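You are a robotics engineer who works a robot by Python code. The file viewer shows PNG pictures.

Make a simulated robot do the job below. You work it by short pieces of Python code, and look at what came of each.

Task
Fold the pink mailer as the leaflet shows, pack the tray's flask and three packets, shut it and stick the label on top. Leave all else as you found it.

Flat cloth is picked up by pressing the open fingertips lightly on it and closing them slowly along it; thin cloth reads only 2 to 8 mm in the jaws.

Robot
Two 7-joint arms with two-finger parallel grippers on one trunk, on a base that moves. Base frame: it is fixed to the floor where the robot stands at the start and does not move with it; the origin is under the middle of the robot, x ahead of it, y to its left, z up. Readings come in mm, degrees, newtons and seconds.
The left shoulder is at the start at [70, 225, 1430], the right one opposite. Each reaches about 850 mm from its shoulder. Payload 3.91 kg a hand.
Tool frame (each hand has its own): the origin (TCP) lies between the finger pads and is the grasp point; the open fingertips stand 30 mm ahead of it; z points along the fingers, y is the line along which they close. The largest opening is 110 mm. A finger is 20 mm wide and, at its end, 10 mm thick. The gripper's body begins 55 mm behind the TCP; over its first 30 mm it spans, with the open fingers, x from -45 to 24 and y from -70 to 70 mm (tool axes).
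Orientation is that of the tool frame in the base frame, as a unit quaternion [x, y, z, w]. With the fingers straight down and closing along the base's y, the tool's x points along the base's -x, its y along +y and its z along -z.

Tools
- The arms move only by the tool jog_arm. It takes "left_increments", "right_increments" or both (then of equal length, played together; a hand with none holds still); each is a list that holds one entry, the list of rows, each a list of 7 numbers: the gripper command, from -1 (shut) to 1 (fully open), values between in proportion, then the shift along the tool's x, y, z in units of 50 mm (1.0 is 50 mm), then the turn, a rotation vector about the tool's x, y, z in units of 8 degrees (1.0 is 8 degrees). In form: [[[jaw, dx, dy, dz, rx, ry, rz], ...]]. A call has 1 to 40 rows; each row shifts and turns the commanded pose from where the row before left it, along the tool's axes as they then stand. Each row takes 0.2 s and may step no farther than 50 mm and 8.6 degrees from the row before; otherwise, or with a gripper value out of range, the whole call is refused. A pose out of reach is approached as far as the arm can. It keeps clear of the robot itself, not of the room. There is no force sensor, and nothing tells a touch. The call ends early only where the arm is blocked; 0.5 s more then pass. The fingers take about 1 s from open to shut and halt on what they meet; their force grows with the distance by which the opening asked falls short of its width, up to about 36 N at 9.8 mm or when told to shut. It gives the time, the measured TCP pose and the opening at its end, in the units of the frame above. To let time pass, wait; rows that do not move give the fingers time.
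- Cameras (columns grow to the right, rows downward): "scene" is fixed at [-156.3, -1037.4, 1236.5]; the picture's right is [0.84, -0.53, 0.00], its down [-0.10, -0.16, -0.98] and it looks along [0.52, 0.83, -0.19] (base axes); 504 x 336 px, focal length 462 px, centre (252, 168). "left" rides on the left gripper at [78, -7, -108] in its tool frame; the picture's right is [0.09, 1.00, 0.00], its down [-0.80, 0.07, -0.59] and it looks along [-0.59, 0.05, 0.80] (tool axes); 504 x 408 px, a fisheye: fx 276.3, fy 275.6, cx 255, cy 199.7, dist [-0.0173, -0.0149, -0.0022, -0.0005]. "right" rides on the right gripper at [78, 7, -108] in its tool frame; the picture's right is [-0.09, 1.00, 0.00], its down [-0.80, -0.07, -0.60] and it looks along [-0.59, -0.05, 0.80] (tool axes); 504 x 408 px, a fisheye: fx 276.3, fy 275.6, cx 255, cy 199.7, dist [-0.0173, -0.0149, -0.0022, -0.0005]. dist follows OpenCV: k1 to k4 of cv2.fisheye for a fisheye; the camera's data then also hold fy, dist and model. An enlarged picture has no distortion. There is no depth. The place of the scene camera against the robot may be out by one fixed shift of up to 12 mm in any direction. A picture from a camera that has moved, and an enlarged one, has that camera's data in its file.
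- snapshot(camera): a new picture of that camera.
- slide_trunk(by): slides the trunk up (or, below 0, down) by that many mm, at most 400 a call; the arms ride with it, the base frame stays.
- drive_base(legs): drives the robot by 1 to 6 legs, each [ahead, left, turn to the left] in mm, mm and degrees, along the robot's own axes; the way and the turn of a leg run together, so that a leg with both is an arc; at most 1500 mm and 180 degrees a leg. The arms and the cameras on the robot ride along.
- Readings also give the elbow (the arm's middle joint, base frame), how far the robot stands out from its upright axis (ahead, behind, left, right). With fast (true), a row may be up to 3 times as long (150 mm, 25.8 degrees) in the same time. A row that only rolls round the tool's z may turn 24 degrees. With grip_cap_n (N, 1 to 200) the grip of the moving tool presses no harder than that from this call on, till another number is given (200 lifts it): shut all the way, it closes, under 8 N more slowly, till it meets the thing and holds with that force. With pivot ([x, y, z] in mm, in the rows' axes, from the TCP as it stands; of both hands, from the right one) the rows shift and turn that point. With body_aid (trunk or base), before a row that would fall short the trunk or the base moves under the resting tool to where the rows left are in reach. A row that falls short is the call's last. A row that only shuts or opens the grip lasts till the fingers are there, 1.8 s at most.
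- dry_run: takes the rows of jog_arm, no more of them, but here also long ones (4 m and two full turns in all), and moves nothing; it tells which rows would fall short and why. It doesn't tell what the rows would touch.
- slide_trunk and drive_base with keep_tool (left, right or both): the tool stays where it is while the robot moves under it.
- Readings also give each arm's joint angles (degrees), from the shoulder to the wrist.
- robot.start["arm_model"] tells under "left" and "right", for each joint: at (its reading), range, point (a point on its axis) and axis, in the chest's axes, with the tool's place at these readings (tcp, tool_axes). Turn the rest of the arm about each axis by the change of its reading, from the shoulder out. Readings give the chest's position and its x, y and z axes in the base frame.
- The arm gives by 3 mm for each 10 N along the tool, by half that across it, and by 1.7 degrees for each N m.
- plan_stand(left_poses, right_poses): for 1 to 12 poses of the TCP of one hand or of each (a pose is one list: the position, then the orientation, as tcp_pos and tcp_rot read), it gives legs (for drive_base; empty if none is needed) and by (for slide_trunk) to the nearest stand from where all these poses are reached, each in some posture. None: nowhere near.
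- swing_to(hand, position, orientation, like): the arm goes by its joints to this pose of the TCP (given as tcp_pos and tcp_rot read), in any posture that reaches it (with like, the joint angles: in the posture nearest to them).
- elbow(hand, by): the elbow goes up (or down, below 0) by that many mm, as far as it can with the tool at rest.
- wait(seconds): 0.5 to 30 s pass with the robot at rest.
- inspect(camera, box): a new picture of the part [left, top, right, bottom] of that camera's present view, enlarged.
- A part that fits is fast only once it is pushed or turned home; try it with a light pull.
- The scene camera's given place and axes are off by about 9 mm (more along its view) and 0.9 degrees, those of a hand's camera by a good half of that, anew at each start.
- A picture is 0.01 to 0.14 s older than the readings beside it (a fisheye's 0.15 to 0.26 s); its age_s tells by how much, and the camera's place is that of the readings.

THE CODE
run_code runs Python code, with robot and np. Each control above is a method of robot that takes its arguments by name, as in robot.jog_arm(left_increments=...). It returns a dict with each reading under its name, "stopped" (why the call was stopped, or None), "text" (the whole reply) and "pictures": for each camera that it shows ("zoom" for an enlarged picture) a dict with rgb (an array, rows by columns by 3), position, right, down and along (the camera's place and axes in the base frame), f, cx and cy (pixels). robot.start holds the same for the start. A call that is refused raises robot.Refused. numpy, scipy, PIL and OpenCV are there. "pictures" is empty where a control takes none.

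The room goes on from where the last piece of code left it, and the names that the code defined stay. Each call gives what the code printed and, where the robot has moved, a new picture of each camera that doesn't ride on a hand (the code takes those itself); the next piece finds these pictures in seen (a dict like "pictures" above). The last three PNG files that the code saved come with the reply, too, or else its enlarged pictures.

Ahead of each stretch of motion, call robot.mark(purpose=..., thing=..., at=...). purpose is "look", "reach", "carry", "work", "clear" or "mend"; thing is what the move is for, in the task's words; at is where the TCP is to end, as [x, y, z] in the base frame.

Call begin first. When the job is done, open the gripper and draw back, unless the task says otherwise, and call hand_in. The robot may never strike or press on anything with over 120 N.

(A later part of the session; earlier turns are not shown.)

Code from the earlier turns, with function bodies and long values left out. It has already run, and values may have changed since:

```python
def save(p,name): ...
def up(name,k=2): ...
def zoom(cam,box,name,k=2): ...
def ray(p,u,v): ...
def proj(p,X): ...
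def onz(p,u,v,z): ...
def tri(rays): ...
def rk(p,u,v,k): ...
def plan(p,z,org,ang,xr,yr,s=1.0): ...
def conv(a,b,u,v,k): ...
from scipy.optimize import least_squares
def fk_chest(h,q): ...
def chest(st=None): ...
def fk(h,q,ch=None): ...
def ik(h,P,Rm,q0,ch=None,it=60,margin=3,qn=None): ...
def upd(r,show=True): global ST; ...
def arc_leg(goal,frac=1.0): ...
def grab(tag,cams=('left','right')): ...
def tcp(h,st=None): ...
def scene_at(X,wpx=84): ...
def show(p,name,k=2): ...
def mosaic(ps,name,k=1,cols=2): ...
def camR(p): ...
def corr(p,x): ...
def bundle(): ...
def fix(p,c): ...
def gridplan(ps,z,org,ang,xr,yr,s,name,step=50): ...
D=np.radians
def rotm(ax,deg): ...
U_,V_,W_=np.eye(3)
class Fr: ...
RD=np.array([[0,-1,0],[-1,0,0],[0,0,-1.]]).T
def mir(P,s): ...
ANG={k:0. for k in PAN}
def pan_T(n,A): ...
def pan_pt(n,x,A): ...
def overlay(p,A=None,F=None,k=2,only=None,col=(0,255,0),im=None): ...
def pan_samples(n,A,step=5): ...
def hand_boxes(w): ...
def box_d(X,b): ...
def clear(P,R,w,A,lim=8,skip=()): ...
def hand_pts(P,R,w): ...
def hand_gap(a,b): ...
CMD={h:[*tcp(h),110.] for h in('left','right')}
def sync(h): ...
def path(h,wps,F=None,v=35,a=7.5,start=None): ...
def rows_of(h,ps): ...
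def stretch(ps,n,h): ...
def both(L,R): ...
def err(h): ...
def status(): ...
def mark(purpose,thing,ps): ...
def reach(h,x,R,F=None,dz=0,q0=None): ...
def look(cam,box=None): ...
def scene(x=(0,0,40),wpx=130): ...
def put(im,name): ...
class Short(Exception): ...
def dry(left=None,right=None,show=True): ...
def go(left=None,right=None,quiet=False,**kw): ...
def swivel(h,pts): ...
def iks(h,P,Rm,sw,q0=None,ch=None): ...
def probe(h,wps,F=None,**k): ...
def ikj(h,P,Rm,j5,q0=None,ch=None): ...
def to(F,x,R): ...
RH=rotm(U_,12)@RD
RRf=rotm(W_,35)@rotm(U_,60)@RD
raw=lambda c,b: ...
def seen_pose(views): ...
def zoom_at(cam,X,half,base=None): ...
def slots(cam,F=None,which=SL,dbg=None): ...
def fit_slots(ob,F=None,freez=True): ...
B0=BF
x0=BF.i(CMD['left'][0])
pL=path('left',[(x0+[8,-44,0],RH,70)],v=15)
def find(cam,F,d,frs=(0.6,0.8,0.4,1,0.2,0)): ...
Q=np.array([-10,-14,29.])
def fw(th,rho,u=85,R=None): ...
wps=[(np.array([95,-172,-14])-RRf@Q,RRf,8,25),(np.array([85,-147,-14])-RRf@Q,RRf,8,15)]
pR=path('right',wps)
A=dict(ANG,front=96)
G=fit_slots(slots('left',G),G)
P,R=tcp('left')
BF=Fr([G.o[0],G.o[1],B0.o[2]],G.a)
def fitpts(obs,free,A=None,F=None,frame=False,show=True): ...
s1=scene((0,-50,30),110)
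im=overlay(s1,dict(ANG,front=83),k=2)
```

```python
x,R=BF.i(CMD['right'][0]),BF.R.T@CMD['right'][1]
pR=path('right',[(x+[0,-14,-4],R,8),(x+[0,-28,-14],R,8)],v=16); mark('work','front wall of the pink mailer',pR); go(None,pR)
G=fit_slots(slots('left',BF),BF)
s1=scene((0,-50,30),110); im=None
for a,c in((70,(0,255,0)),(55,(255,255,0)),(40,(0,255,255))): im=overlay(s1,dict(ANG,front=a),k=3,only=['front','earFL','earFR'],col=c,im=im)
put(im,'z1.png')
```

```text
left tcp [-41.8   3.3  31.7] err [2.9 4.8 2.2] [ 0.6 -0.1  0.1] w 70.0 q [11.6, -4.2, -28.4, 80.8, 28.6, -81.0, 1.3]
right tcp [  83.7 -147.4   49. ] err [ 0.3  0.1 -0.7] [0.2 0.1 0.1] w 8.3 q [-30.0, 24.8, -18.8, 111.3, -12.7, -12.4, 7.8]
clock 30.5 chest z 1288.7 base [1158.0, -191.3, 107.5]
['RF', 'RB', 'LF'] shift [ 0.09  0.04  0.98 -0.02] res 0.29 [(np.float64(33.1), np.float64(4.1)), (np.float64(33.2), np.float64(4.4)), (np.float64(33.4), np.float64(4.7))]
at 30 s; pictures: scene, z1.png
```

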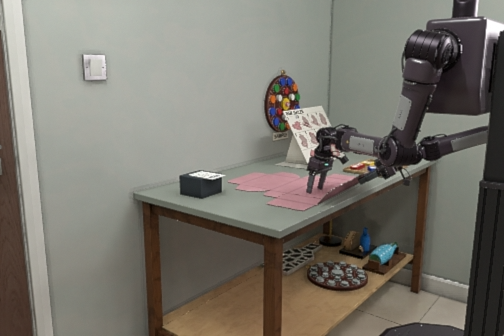

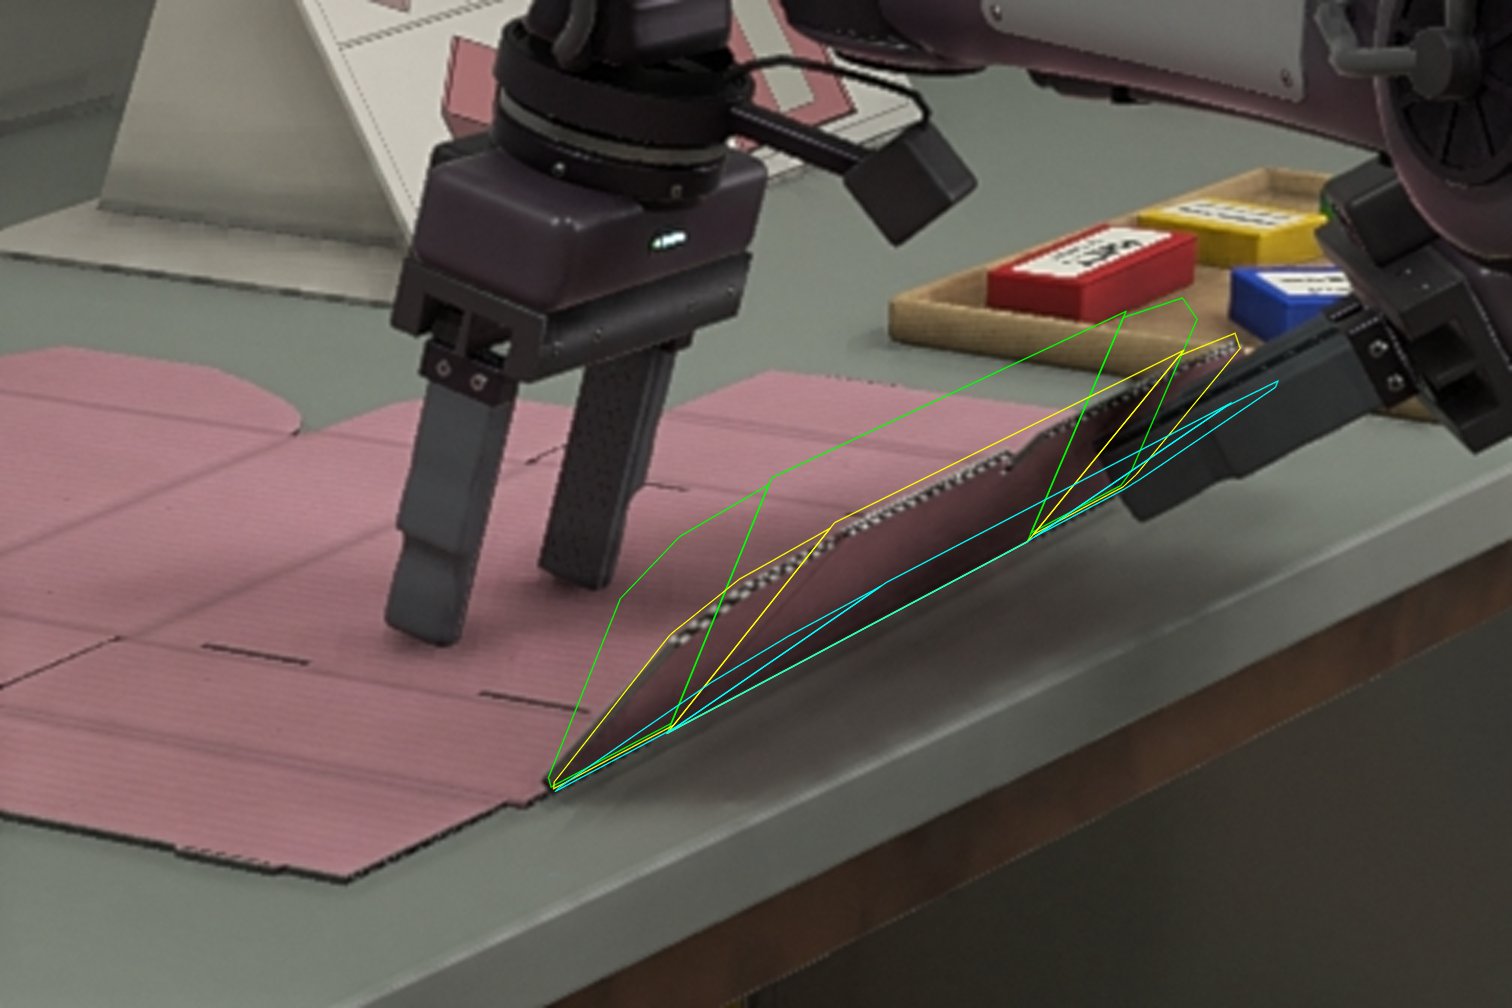

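```python
def cur(h): P,R=tcp(h); return BF.i(P),BF.R.T@R
def cmd(h): return BF.i(CMD[h][0]),BF.R.T@CMD[h][1]
for a in(50,52,54): print(a,clear(*cur('right'),8,{'front':a},lim=5))
show(look('right',[170,110,320,260]),'z1.png')
show(look('scene',[325,168,385,200]),'z2.png',3)
```

```text
50 {'front/tip-1': -1.0, 'front/fin-1': 3.9}
52 {'front/tip-1': 0.8}
54 {'front/tip-1': 2.5}
at 30 s; pictures: z1.png, z2.png
```

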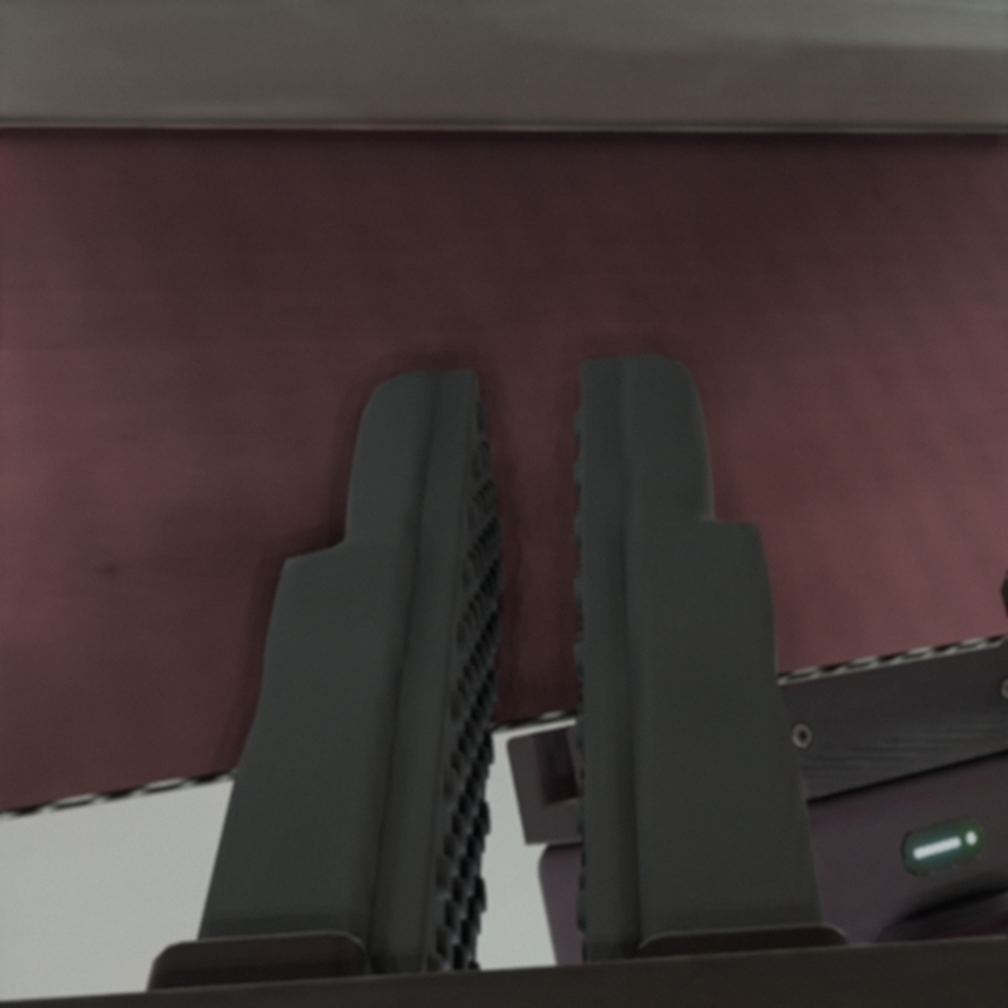

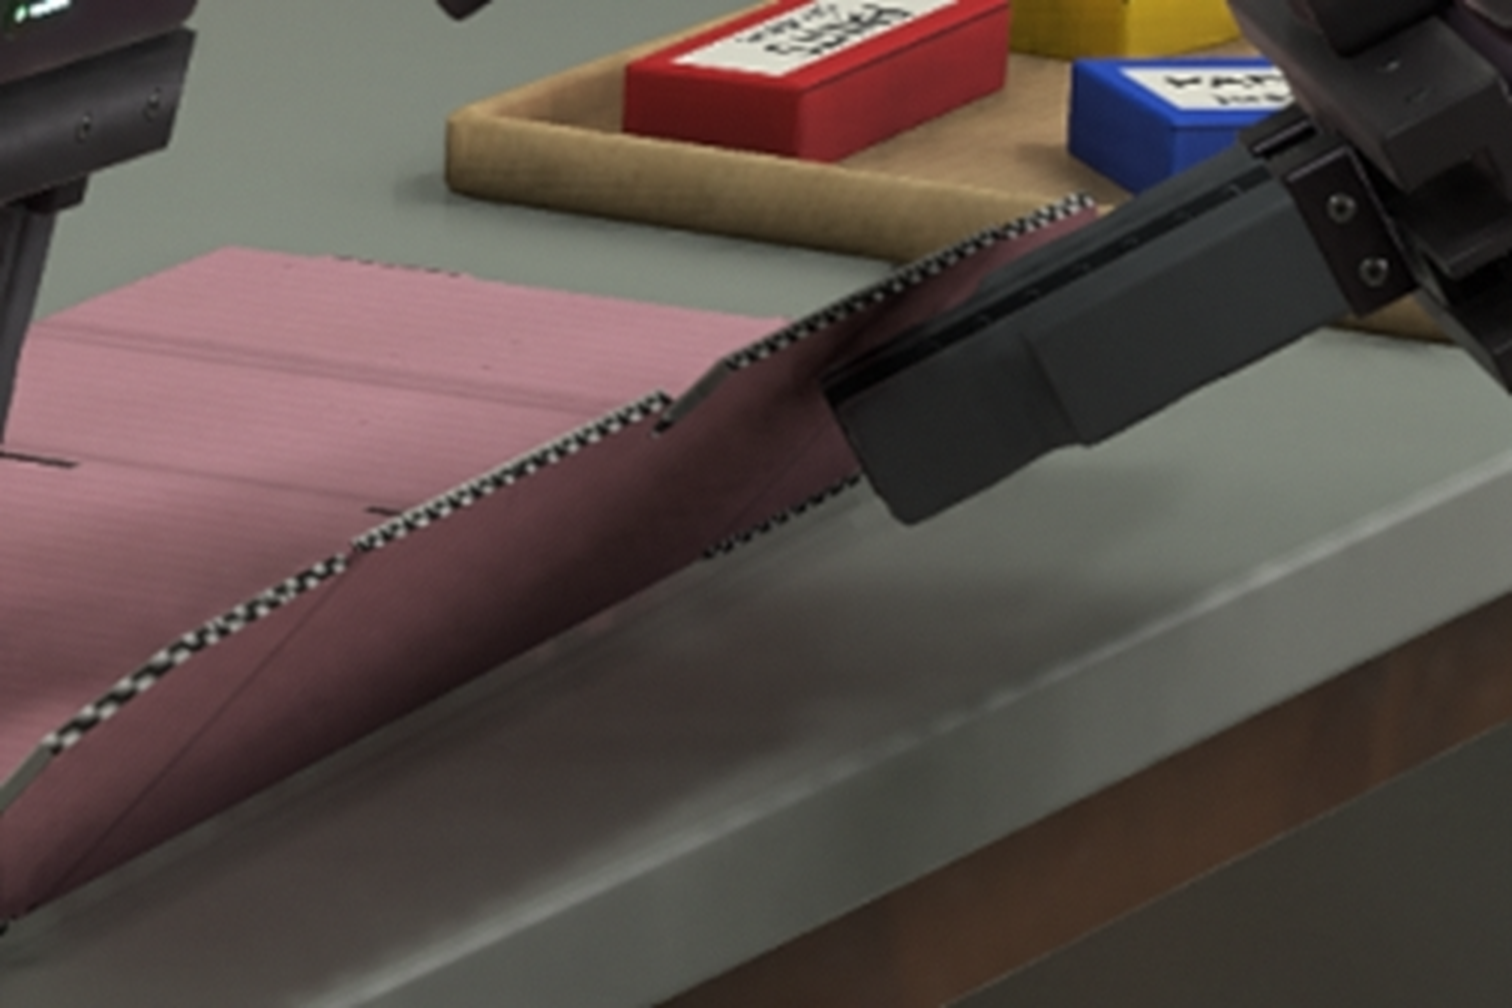

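```python
def tip_corners(w,side=None):
    c=[]
    for s in((1,-1) if side is None else (side,)):
        c+=[(x,s*(w/2+y),z) for x in(-9.5,9.5) for y,z in((0,30),(6,30),(9,29),(10,26))]
    return np.array(c,float)
def touch(panel,A,pt,R,w,outer=True,ref=(0,0,30),side=None,gap=0):
    """TCP such that the fingertip(s) touch the panel's outer (or inner) face, the point ref over the flat point pt"""
    Rp,t=pan_T(panel,A); n=Rp@W_*(-1 if outer else 1); X=pan_pt(panel,pt,A)
    P=X-R@np.array(ref,float); d=((tip_corners(w,side)@R.T+P-X)@n).min()
    return P+n*(1.25+gap-d)
ths=[60,75,90,100,110,120,128,135]
wps=[]
for th in ths:
    x=touch('front',{'front':th},(np.interp(th,[53,90],[70,50]),-79-55),RRf,8); wps.append((x,RRf,8,18))
    print(th,x.round(),clear(x,RRf,8,{'front':th},lim=3),round(hand_gap((x,RRf,8),(*cur('left'),70))),clear(*cur('left'),70,{'front':th},skip=['floor']))
pR=path('right',wps); dry(None,pR)
```

```text
60 [  81. -141.   55.] {'front/tip-1': 0.1} 95 {}
75 [  73. -128.   65.] {'front/tip-1': -0.5} 78 {}
90 [  65. -112.   70.] {'front/tip-1': 0.2} 59 {}
100 [  65. -101.   71.] {'front/tip-1': -0.2} 50 {}
110 [ 65. -89.  70.] {'front/tip-1': -0.7} 42 {}
120 [ 65. -79.  66.] {'front/tip-1': -0.8} 36 {}
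128 [ 65. -73.  63.] {'front/tip-1': -0.5} 34 {}
135 [ 65. -68.  60.] {'front/tip-1': -0.5} 35 {'front/fin-1': 7.2}
every row is in reach
at 30 s; pictures: scene
```

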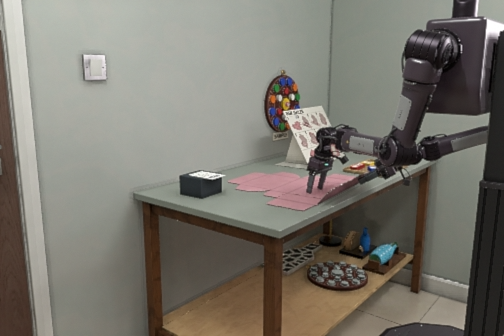

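```python
mark('work','front wall of the pink mailer',pR); go(None,pR)
s0=scene((0,-50,30),110)
G=fit_slots(slots('left',BF,which=['RB','LB','RF','LF']),BF) if len(slots('left',BF))>=2 else BF
pR=path('right',[(wps[5][0]+[0,-2,2],RRf,8),(wps[2][0]+[5,0,2],RRf,8),(wps[0][0]+[10,0,10],RRf,8)],v=25); mark('clear','front wall of the pink mailer',pR); go(None,pR)
G=fit_slots(slots('left',BF),BF)
s1=scene((0,-50,30),110); im=None
for a,c in((100,(0,255,0)),(85,(255,255,0)),(70,(0,255,255))): im=overlay(s1,dict(ANG,front=a),F=G,k=3,only=['front','earFL','earFR'],col=c,im=im)
put(im,'z1.png'); put(overlay(s0,dict(ANG,front=135),F=G,k=2),'z2.png')
```

```text
left tcp [-42.    2.8  31.7] err [2.6 4.2 2.2] [ 0.6 -0.1  0.1] w 70.0 q [11.6, -4.1, -28.5, 80.9, 28.7, -81.0, 1.4]
right tcp [ 66.  -67.8  59.5] err [ 1.1 -0.2 -0.6] [-0.1  0.1  0.2] w 8.1 q [-13.2, 21.5, -21.2, 102.8, -21.2, -18.1, 12.4]
clock 32.5 chest z 1288.8 base [1158.0, -191.3, 107.5]
left tcp [-42.    2.8  31.6] err [2.6 4.2 2.1] [ 0.4 -0.   0.1] w 70.0 q [11.6, -4.1, -28.4, 80.9, 28.6, -81.1, 1.4]
right tcp [  91.2 -137.8   64.3] err [ 0.1  2.8 -1. ] [0.1 0.2 0.2] w 8.1 q [-27.4, 28.3, -17.0, 112.7, -18.5, -13.1, 12.1]
clock 34.0 chest z 1288.8 base [1158.0, -191.3, 107.5]
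['RF', 'RB', 'LF'] shift [0.83 3.41 1.5  0.82] res 0.35 [(np.float64(33.2), np.float64(4.1)), (np.float64(33.4), np.float64(4.4)), (np.float64(33.4), np.float64(4.7))]
at 34 s; pictures: scene, z1.png, z2.png
```

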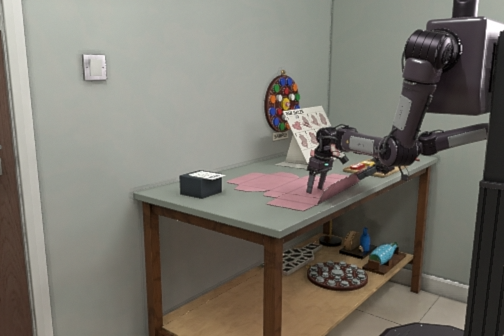

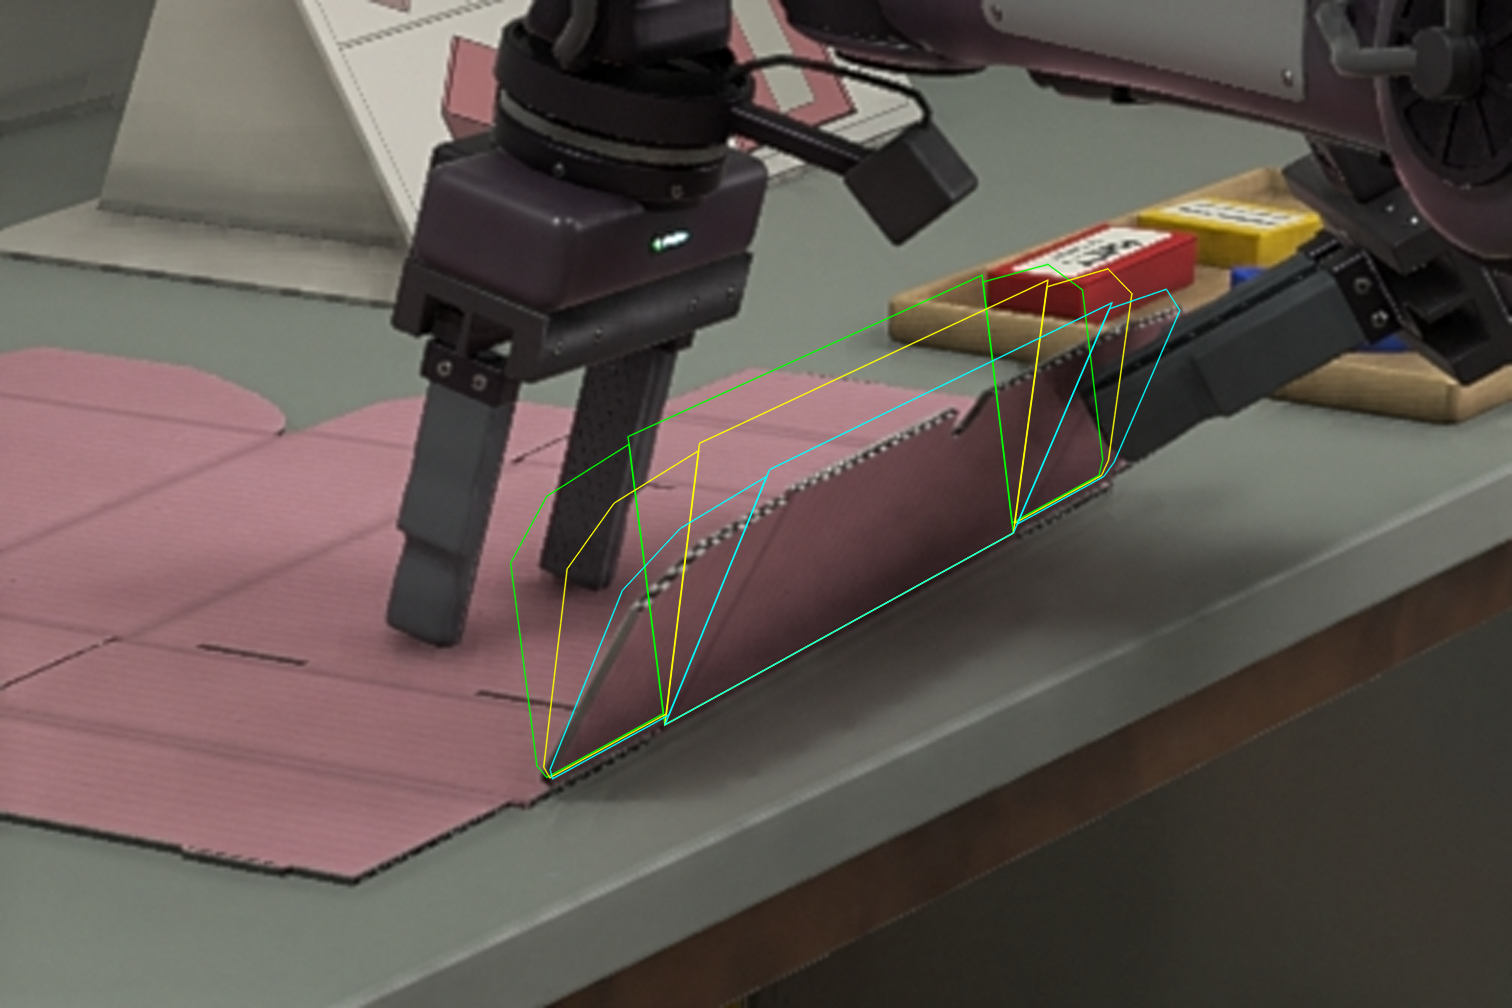

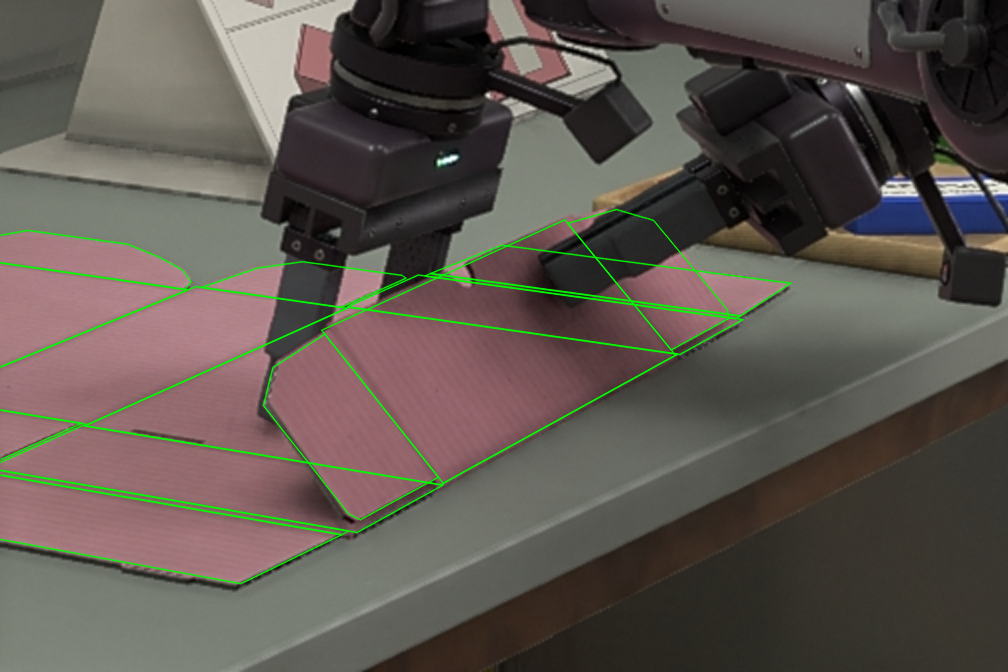

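```python
BF=Fr([G.o[0],G.o[1],B0.o[2]],G.a)
x,R=cmd('right')
pR=path('right',[(x+[15,-25,5],R,8),(x+[50,-40,35],R,8)],v=25); mark('clear','front wall of the pink mailer',pR); go(None,pR)
s1=scene((0,-50,30),110); im=None
for a,c in((60,(0,255,0)),(45,(255,255,0)),(30,(0,255,255))): im=overlay(s1,dict(ANG,front=a),k=3,only=['front','earFL','earFR'],col=c,im=im)
put(im,'z1.png')
```

```text
left tcp [-42.8  -0.   31.6] err [2.7 4.2 2.1] [ 0.4 -0.1  0.1] w 70.0 q [11.6, -4.1, -28.4, 80.8, 28.6, -81.1, 1.4]
right tcp [ 137.8 -184.4  100.3] err [-0.4  1.   0. ] [0.1 0.2 0.2] w 8.1 q [-40.4, 37.4, -5.8, 122.9, -20.3, -8.3, 18.9]
clock 35.7 chest z 1288.8 base [1158.0, -191.3, 107.5]
at 36 s; pictures: scene, z1.png
```

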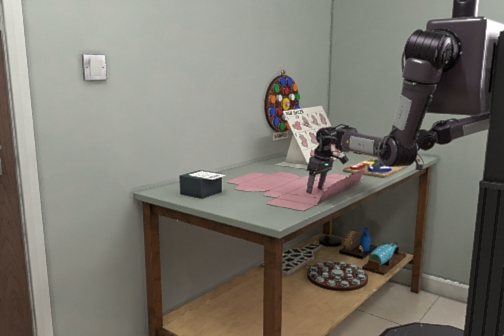

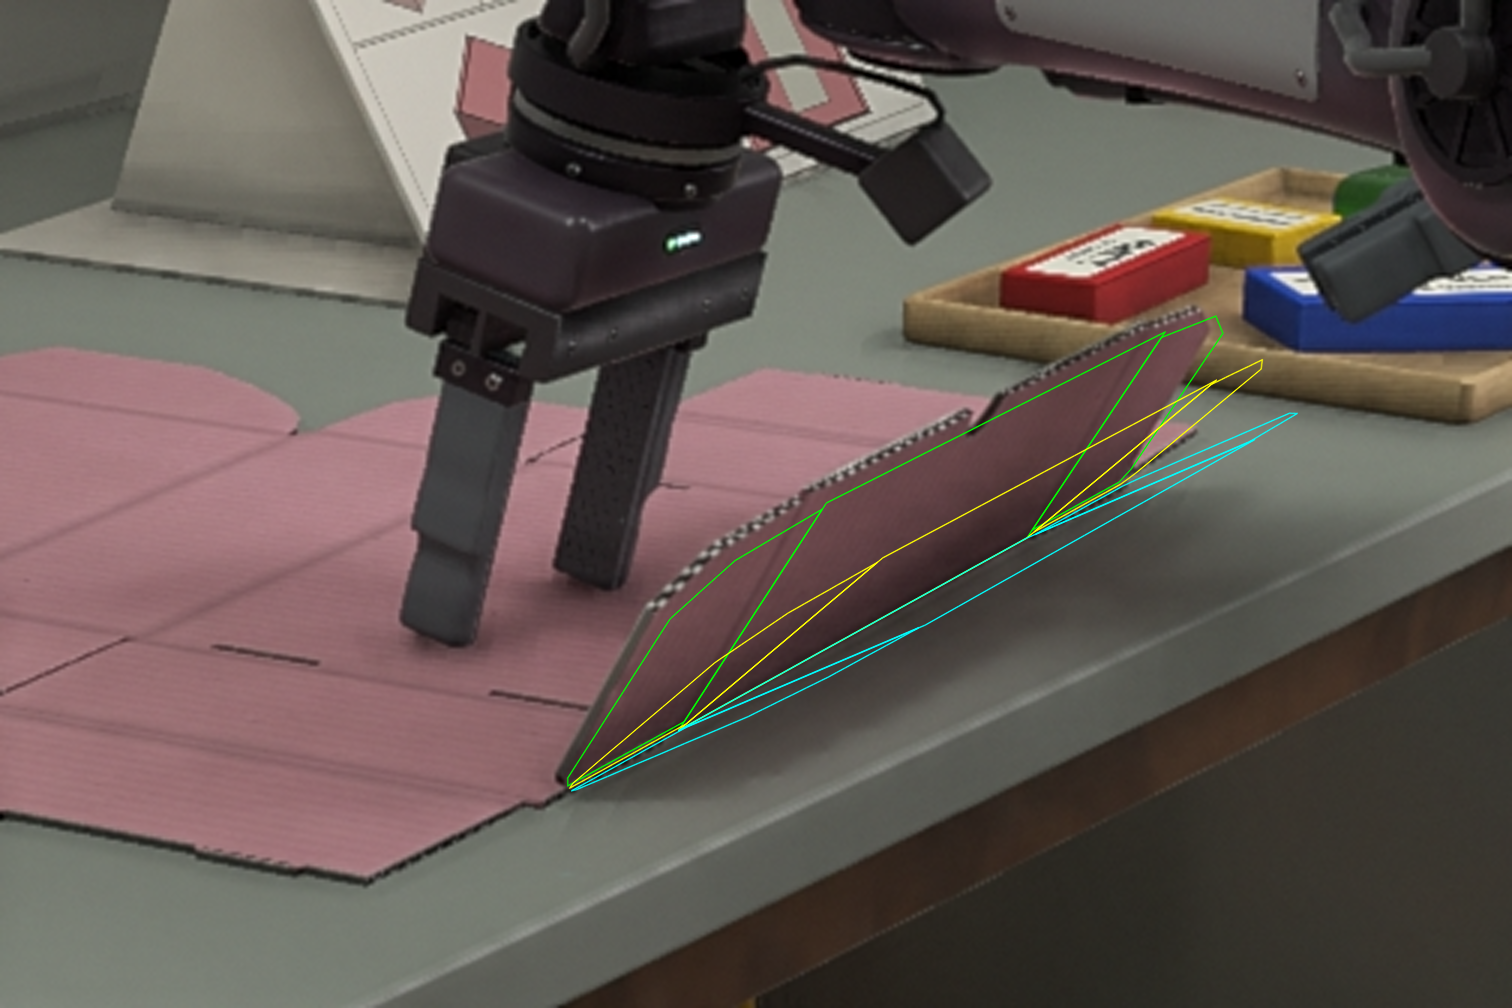

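```python
ANG['front']=65
x0,R0=cmd('left'); print(x0)
HL=np.array([-45,36,29.])
pL=path('left',[(x0+[2,6,8],R0,70),(HL+[0,-4,8],RH,70),(HL,RH,70,5)])
dry(pL)
def RF_(t,y=35): return rotm(W_,y)@rotm(U_,t)@RD
wps=[]
for th,t,u in((62,58,75),(80,55,70),(100,52,65),(120,48,65),(140,43,65),(160,38,65),(170,36,65),(178,35,65)):
    R=RF_(t); x=touch('front',{'front':th},(u,-79-52),R,8); wps.append((x,R,8,20))
    print(th,x.round(),clear(x,R,8,{'front':th},lim=3),round(hand_gap((x,R,8),(HL,RH,70))),clear(HL,RH,70,{'front':th},skip=['floor']),hand_pts(x,R,8)[:,2].min().round(1))
wps=[(wps[0][0]+[10,-12,12],RRf,8,30)]+wps
pR=path('right',wps); dry(None,pR)
```

```text
[-45.51023862  -4.22423601  29.5       ]
every row is in reach
62 [  90. -137.   55.] {'front/tip-1': 0.6} 101 {} 15.2
80 [  84. -122.   66.] {'front/tip-1': -0.1} 88 {} 33.8
100 [  79. -100.   72.] {'front/tip-1': -1.0} 81 {} 45.3
120 [ 78. -78.  69.] {'front/tip-1': -0.3} 71 {} 41.5
140 [ 77. -60.  60.] {'front/tip-1': -0.2} 59 {} 31.5
160 [ 76. -48.  48.] {'front/tip+1': 2.8, 'front/tip-1': 0.3} 52 {} 17.8
170 [ 75. -43.  40.] {'front/tip+1': 1.5, 'front/tip-1': 0.2} 51 {} 9.7
178 [ 75. -41.  33.] {'floor/tip+1': 1.8, 'floor/tip-1': 1.7, 'front/tip+1': 0.5, 'front/tip-1': -0.0} 51 {} 2.7
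every row is in reach
at 36 s; pictures: scene
```

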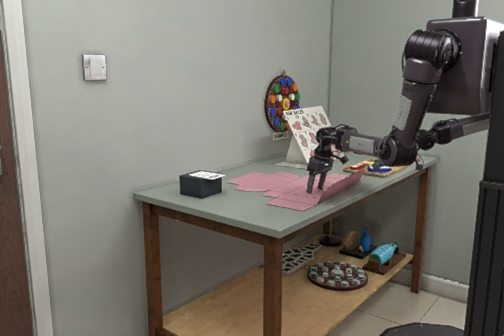

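```python
mark('reach','floor of the pink mailer',pL); go(pL)
G=fit_slots(slots('left',BF),BF); BF=Fr([G.o[0],G.o[1],B0.o[2]],G.a)
pR=path('right',wps[:-2]); mark('work','front wall of the pink mailer',pR); go(None,pR)
put(overlay(scene((0,-50,30),110),dict(ANG,front=160),k=3,only=['front','earFL','earFR','sideL']),'z1.png')
```

```text
left tcp [-43.2  36.9  32.4] err [1.8 0.9 3.4] [ 0.  -0.1 -0.1] w 70.0 q [18.6, -7.4, -25.0, 70.8, 28.7, -79.4, 4.3]
right tcp [ 137.5 -184.9   99.2] err [-0.8  0.5 -1.1] [0.2 0.  0.2] w 8.1 q [-40.4, 37.4, -5.9, 122.8, -20.2, -8.3, 18.8]
clock 36.8 chest z 1290.3 base [1158.1, -191.4, 107.5]
['RF', 'RB', 'LF', 'LB'] shift [0.59 1.13 0.65 0.03] res 0.31 [(np.float64(33.0), np.float64(4.3)), (np.float64(33.2), np.float64(4.4)), (np.float64(33.1), np.float64(4.6)), (np.float64(33.2), np.float64(4.6))]
left tcp [-43.6  37.6  32.7] err [2.  2.7 3.7] [ 0.6 -0.   0.2] w 70.2 q [18.8, -7.4, -24.9, 70.4, 28.8, -78.7, 4.6]
right tcp [ 76.7 -49.9  54.2] err [ 1.1 -2.4  6.5] [ 0.6 -0.1  0.1] w 7.9 q [1.5, 20.4, -22.9, 99.2, -37.9, -44.5, 26.5]
clock 39.8 chest z 1290.4 base [1158.1, -191.4, 107.4]
at 40 s; pictures: scene, z1.png
```

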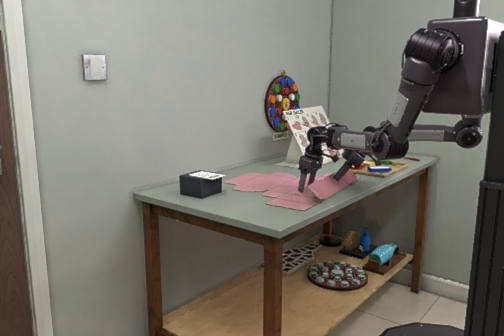

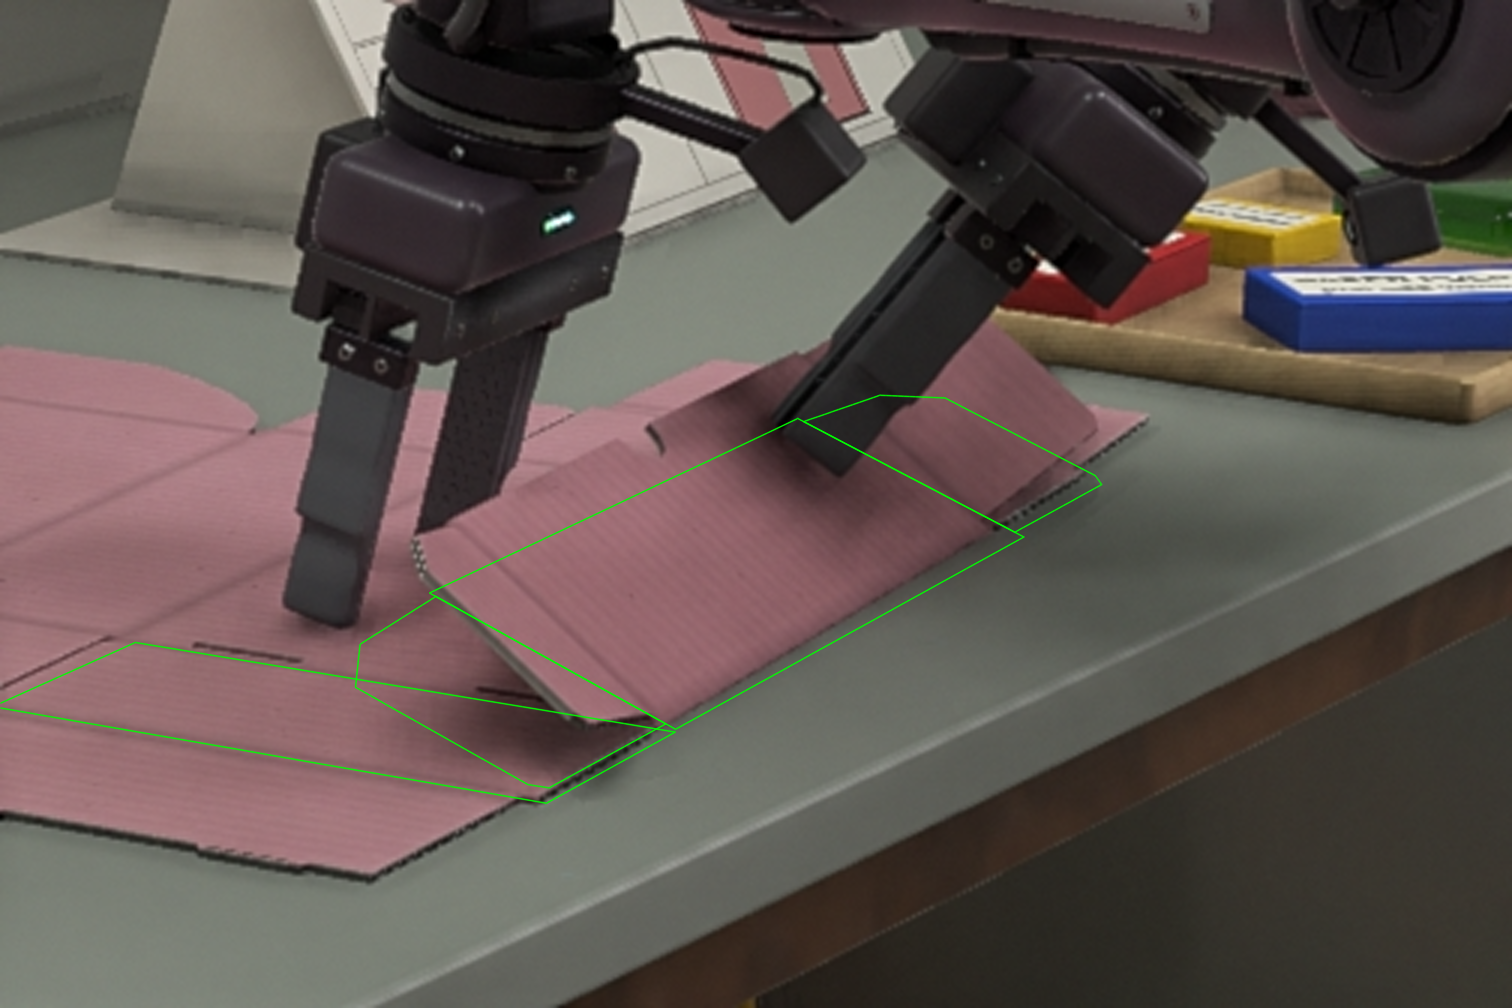

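```python
s0=scene((0,-50,30),110); l0=look('left')
pR=path('right',[(wps[5][0]+[0,0,6],wps[5][1],8),(wps[4][0]+[2,0,4],wps[4][1],8),(wps[3][0]+[5,0,5],wps[3][1],8),(wps[2][0]+[15,-5,10],RF_(45),8),(np.array([125,-150,95]),RF_(40),8)],v=25)
mark('clear','front wall of the pink mailer',pR); go(None,pR)
for fr in([0,7,0],[0,0,0],[0,14,0]):
    G=Fr(BF.p(fr),BF.a+fr[1]*0.2); ob=slots('left',G)
    if len(ob)>=2: break
G=fit_slots(ob,G); print(BF.i(G.o).round(1),G.a-BF.a); BF=Fr([G.o[0],G.o[1],B0.o[2]],G.a)
s1=scene((0,-50,30),110); im=None
for a,c in((90,(0,255,0)),(75,(255,255,0)),(60,(0,255,255))): im=overlay(s1,dict(ANG,front=a),k=3,only=['front','earFL','earFR'],col=c,im=im)
put(im,'z1.png'); put(overlay(s0,dict(ANG,front=145),k=2,only=['front','earFL','earFR','sideL']),'z2.png')
```

```text
left tcp [-43.6  37.8  32.6] err [2.  2.9 3.6] [0.2 0.1 0.3] w 70.2 q [18.7, -7.3, -25.1, 70.9, 28.9, -79.2, 4.5]
right tcp [ 126.  -150.1   95.2] err [ 1.  -0.1  0.2] [ 0.3  0.2 -0. ] w 8.5 q [-19.6, 35.3, -11.7, 122.2, -41.1, -38.0, 35.5]
clock 42.8 chest z 1289.4 base [1158.0, -191.3, 107.5]
['RF', 'RB', 'LF', 'LB'] shift [-1.09  0.56  0.38  0.2 ] res 0.32 [(np.float64(32.8), np.float64(4.2)), (np.float64(33.0), np.float64(4.4)), (np.float64(33.0), np.float64(4.6)), (np.float64(33.2), np.float64(4.6))]
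[-1.1  7.5  0.4] 1.5981490374095806
at 43 s; pictures: scene, z1.png, z2.png
```

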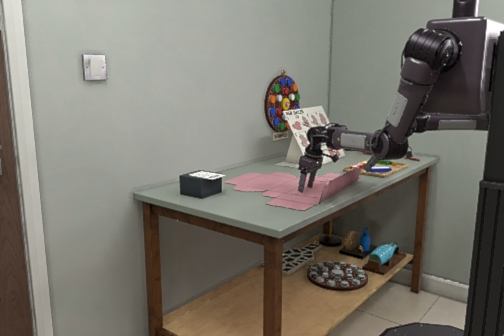

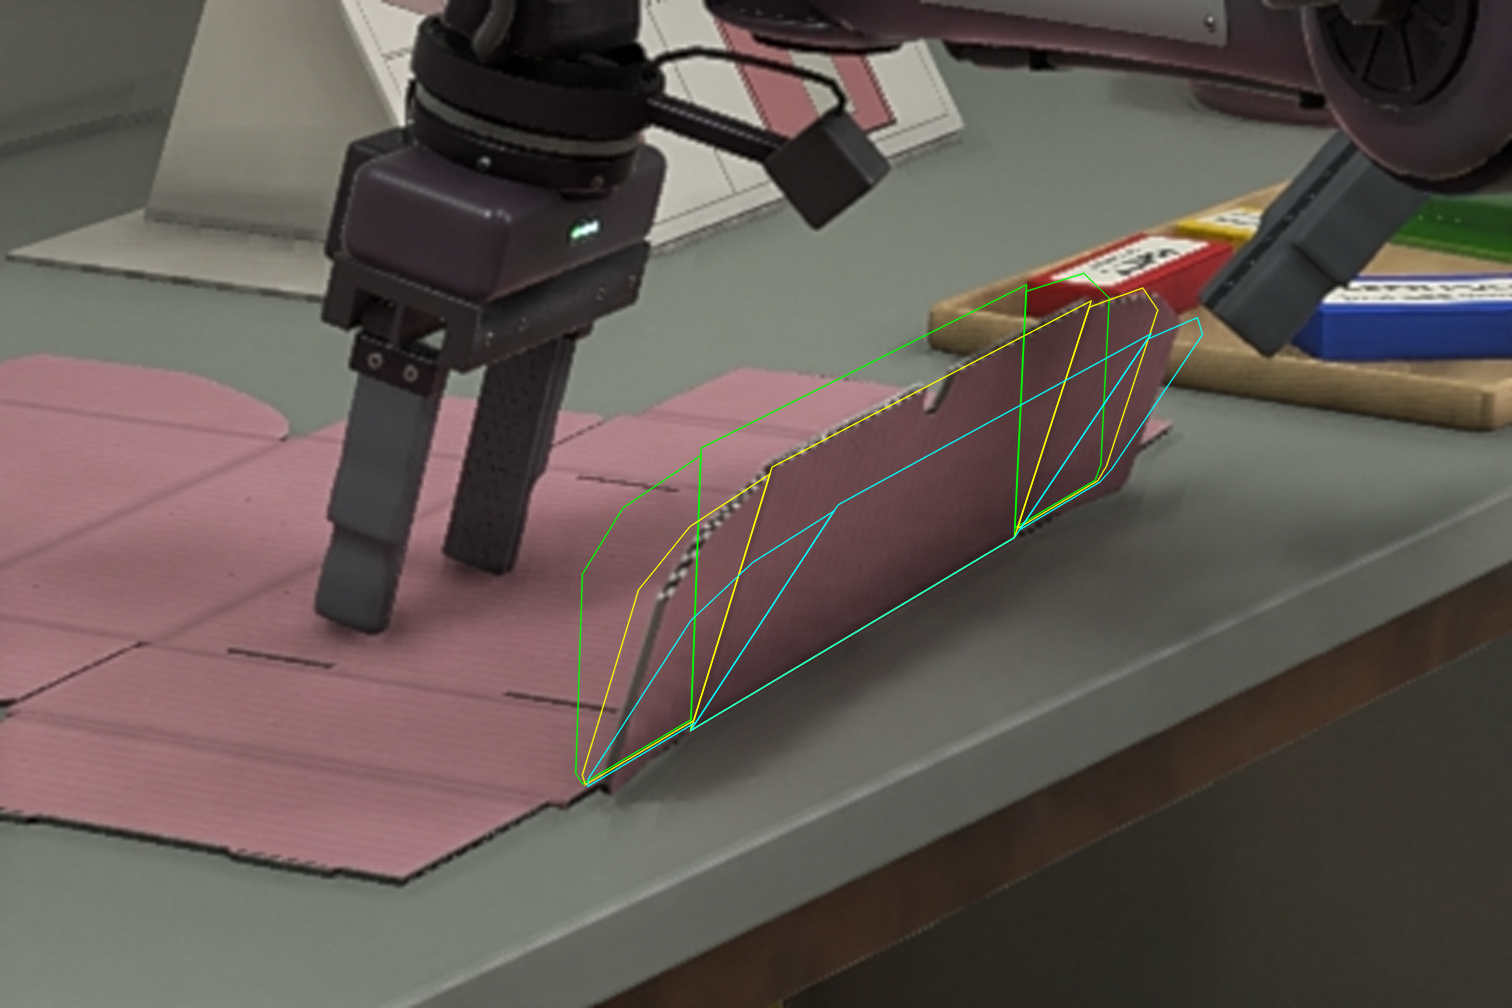

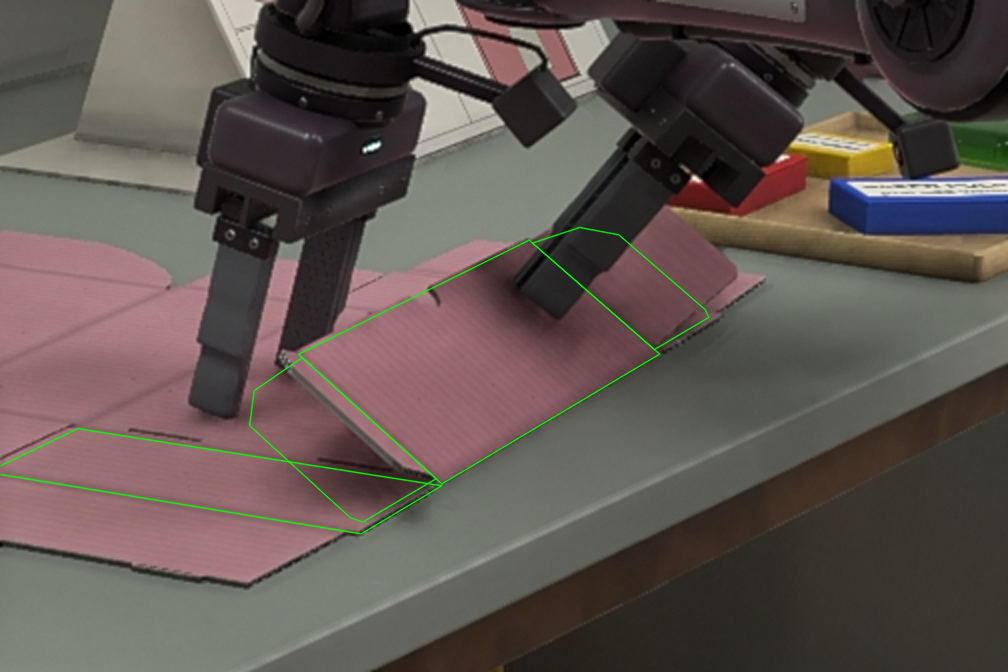

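```python
fitpts([(s0,2,'front',(-122.5,-155.5),(297,352)),(s0,2,'earFL',(-197.5,-138),(281,362)),(s0,2,'earFL',(-197.5,-86),(400,468)),(s0,2,'earFR',(197.5,-86),(737,270))],['front','earFL','earFR'],dict(ANG,front=145))
A,_=fitpts([(s1,3,'front',(-122.5,-155.5),(769,465)),(s1,3,'earFL',(-197.5,-138),(664,597)),(s1,3,'earFL',(-197.5,-86),(608,778)),(s1,3,'earFR',(197.5,-138),(1179,318)),(s1,3,'earFR',(197.5,-86),(1128,478))],['front','earFL','earFR'],dict(ANG,front=75))
ANG.update(A)
mosaic([overlay(look('left'),k=1.5),overlay(look('right'),k=1.5)],'z1.png')
show(zoom_at('right',BF.p([135,-79,0]),45),'z2.png')
```

```text
{'front': np.float64(145.3), 'earFL': np.float64(-21.0), 'earFR': np.float64(-20.5)} [] res [1.  5.8 2.6 0.8]
{'front': np.float64(75.6), 'earFL': np.float64(-5.4), 'earFR': np.float64(-6.0)} [] res [0.2 0.7 1.7 0.1 1. ]
at 43 s; pictures: z1.png, z2.png
```

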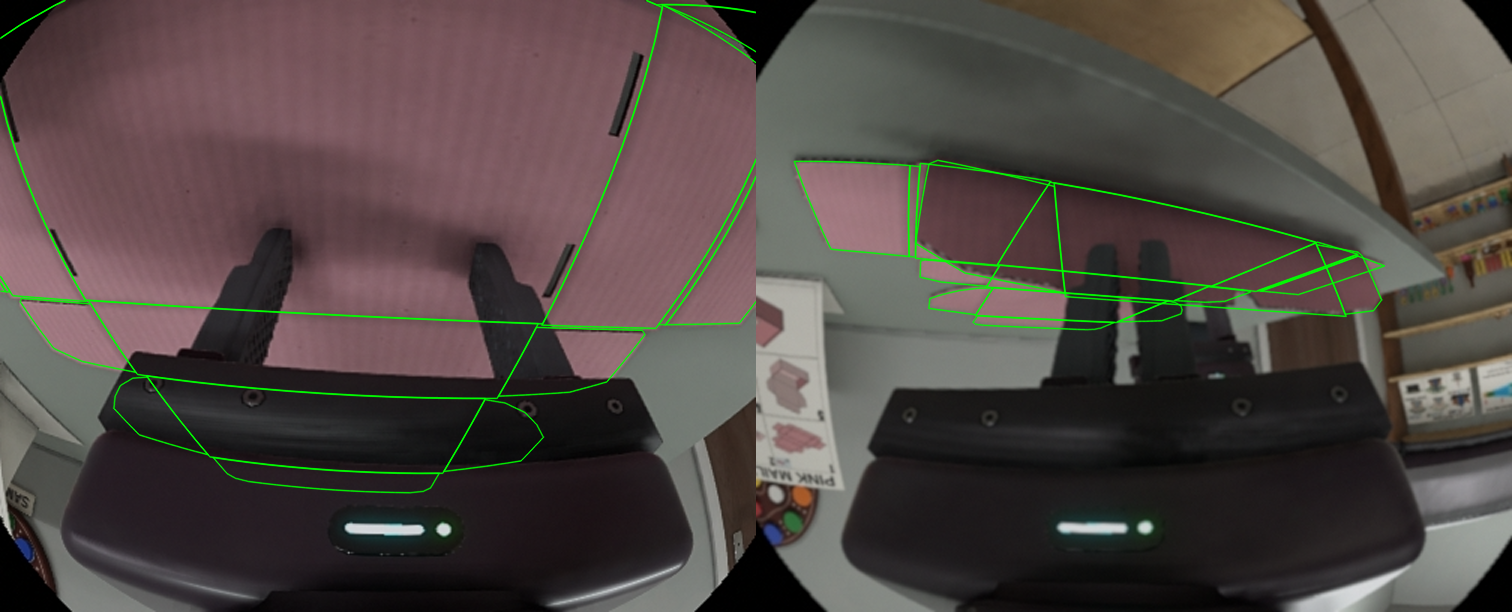

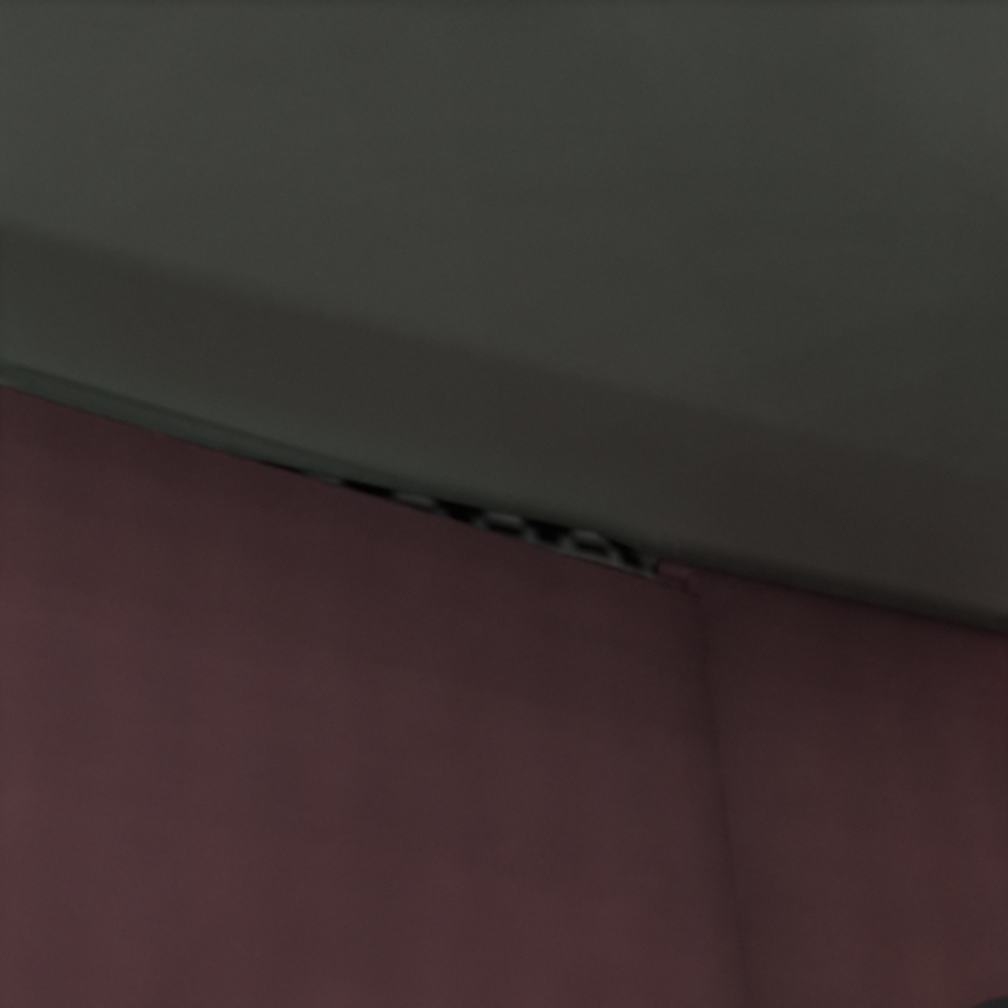

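```python
RX=np.array([[1,0,0],[0,-1,0],[0,0,-1.]]).T      # fingers down, camera toward +u, closing along v
RXL=np.array([[-1,0,0],[0,1,0],[0,0,-1.]]).T     # camera toward -u
def ear_sweep(s,th,phis,op=70,rho=47,ctip=33):
    T=rotm(U_,90-th); R=T@(RX if s>0 else RXL); o=np.array([s*122.5,-79,0]); out=[]
    for ph in phis:
        n=np.array([np.sin(D(ph)),-np.cos(D(ph))]); c=rho*np.array([np.cos(D(ph)),np.sin(D(ph))])+n*(1.25+10*abs(n[0])+5*abs(n[1]))
        out.append((o+T@np.array([s*c[0],c[1]-5-op/2,ctip+30]),R,op))
    return out
phis=[-22,0,20,40,60,80,100,115,130,140]
w1=ear_sweep(1,78,phis)
for (x,R,w),ph in zip(w1,phis): print(ph,x.round(),clear(x,R,w,dict(ANG,front=78,earFR=max(ph,-6)),lim=3),round(hand_gap((x,R,w),(*cur('left'),70))))
T=rotm(U_,12); xp=np.array([122.5,-79,0])+T@np.array([-30,5,63])
print(xp,round(hand_gap((xp,w1[0][1],14),(*cur('left'),70))))
pre=[(w1[0][0]+[-8,-12,25],rotm(W_,-20)@rotm(U_,5)@w1[0][1],50,25)]
pR=path('right',pre+[(x,R,w,22) for x,R,w in w1]+[(xp,w1[0][1],70)]); dry(None,pR); print(len(pR))
for P,R,w in pR[:12]: print(BF.i(P).round(),round(w),clear(BF.i(P),BF.R.T@R,w,ANG,lim=8))
```

```text
-22 [ 162. -157.   48.] {} 138
0 [ 170. -137.   52.] {'earFR/tip-1': -0.0, 'earFR/fin-1': -5.0} 133
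20 [ 170. -124.   55.] {'earFR/tip-1': 0.2, 'earFR/fin-1': -3.4} 127
40 [ 166. -110.   58.] {'earFR/tip-1': 1.3, 'earFR/fin-1': -2.9} 119
60 [157. -97.  60.] {'earFR/tip-1': 0.5, 'earFR/fin-1': -2.0} 106
80 [142. -88.  62.] {'earFR/tip-1': 0.0, 'earFR/fin-1': -0.9} 91
100 [126. -84.  63.] {'earFR/tip-1': 0.2, 'earFR/fin-1': 0.0} 74
115 [114. -84.  63.] {'earFR/tip-1': 0.9, 'earFR/fin-1': 0.1} 62
130 [102. -88.  62.] {'earFR/tip-1': 0.1, 'earFR/fin-1': 0.1} 51
140 [ 94. -93.  61.] {'earFR/tip-1': 0.6, 'earFR/fin-1': 0.3} 45
[ 92.5        -87.20769852  62.6628573 ] 42
every row is in reach
20
[ 126. -162.   92.] 14 {}
[ 131. -163.   89.] 20 {}
[ 136. -165.   85.] 26 {}
[ 140. -166.   82.] 32 {}
[ 145. -167.   79.] 38 {}
[ 150. -168.   76.] 44 {}
[ 154. -169.   73.] 50 {}
[ 157. -165.   64.] 57 {}
[ 160. -161.   56.] 63 {}
[ 162. -157.   48.] 70 {'earFR/fin-1': 7.0}
[ 169. -137.   52.] 70 {'earFR/tip-1': -6.1, 'earFR/fin-1': -5.1}
[ 170. -124.   55.] 70 {'earFR/tip-1': 6.6, 'earFR/fin-1': 7.8}
at 43 s; pictures: scene
```

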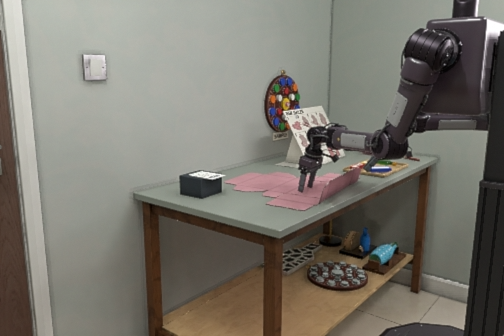

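```python
pR=path('right',pre+[(x,R,w,22) for x,R,w in w1])
mark('work','front right ear of the pink mailer',pR); go(None,pR)
A=dict(ANG,earFR=135,front=70)
mosaic([overlay(look('left'),A,k=1.5,only=['front','earFR','floor']),overlay(look('right'),A,k=1.5,only=['front','earFR','floor'])],'z1.png')
put(overlay(scene((60,-50,40),100),A,k=2,only=['front','earFR','floor']),'z2.png')
```

```text
left tcp [-41.6  31.5  32.6] err [2.1 3.  3.6] [0.2 0.  0.3] w 70.2 q [18.5, -7.3, -25.1, 71.0, 29.0, -79.1, 4.6]
right tcp [ 94.1 -94.2  61.4] err [ 0.2 -1.1 -0.1] [0.1 0.1 0. ] w 70.4 q [42.9, 30.3, -64.9, 93.8, -76.9, -47.4, 36.8]
clock 47.0 chest z 1290.7 base [1158.0, -191.3, 107.5]
at 47 s; pictures: scene, z1.png, z2.png
```

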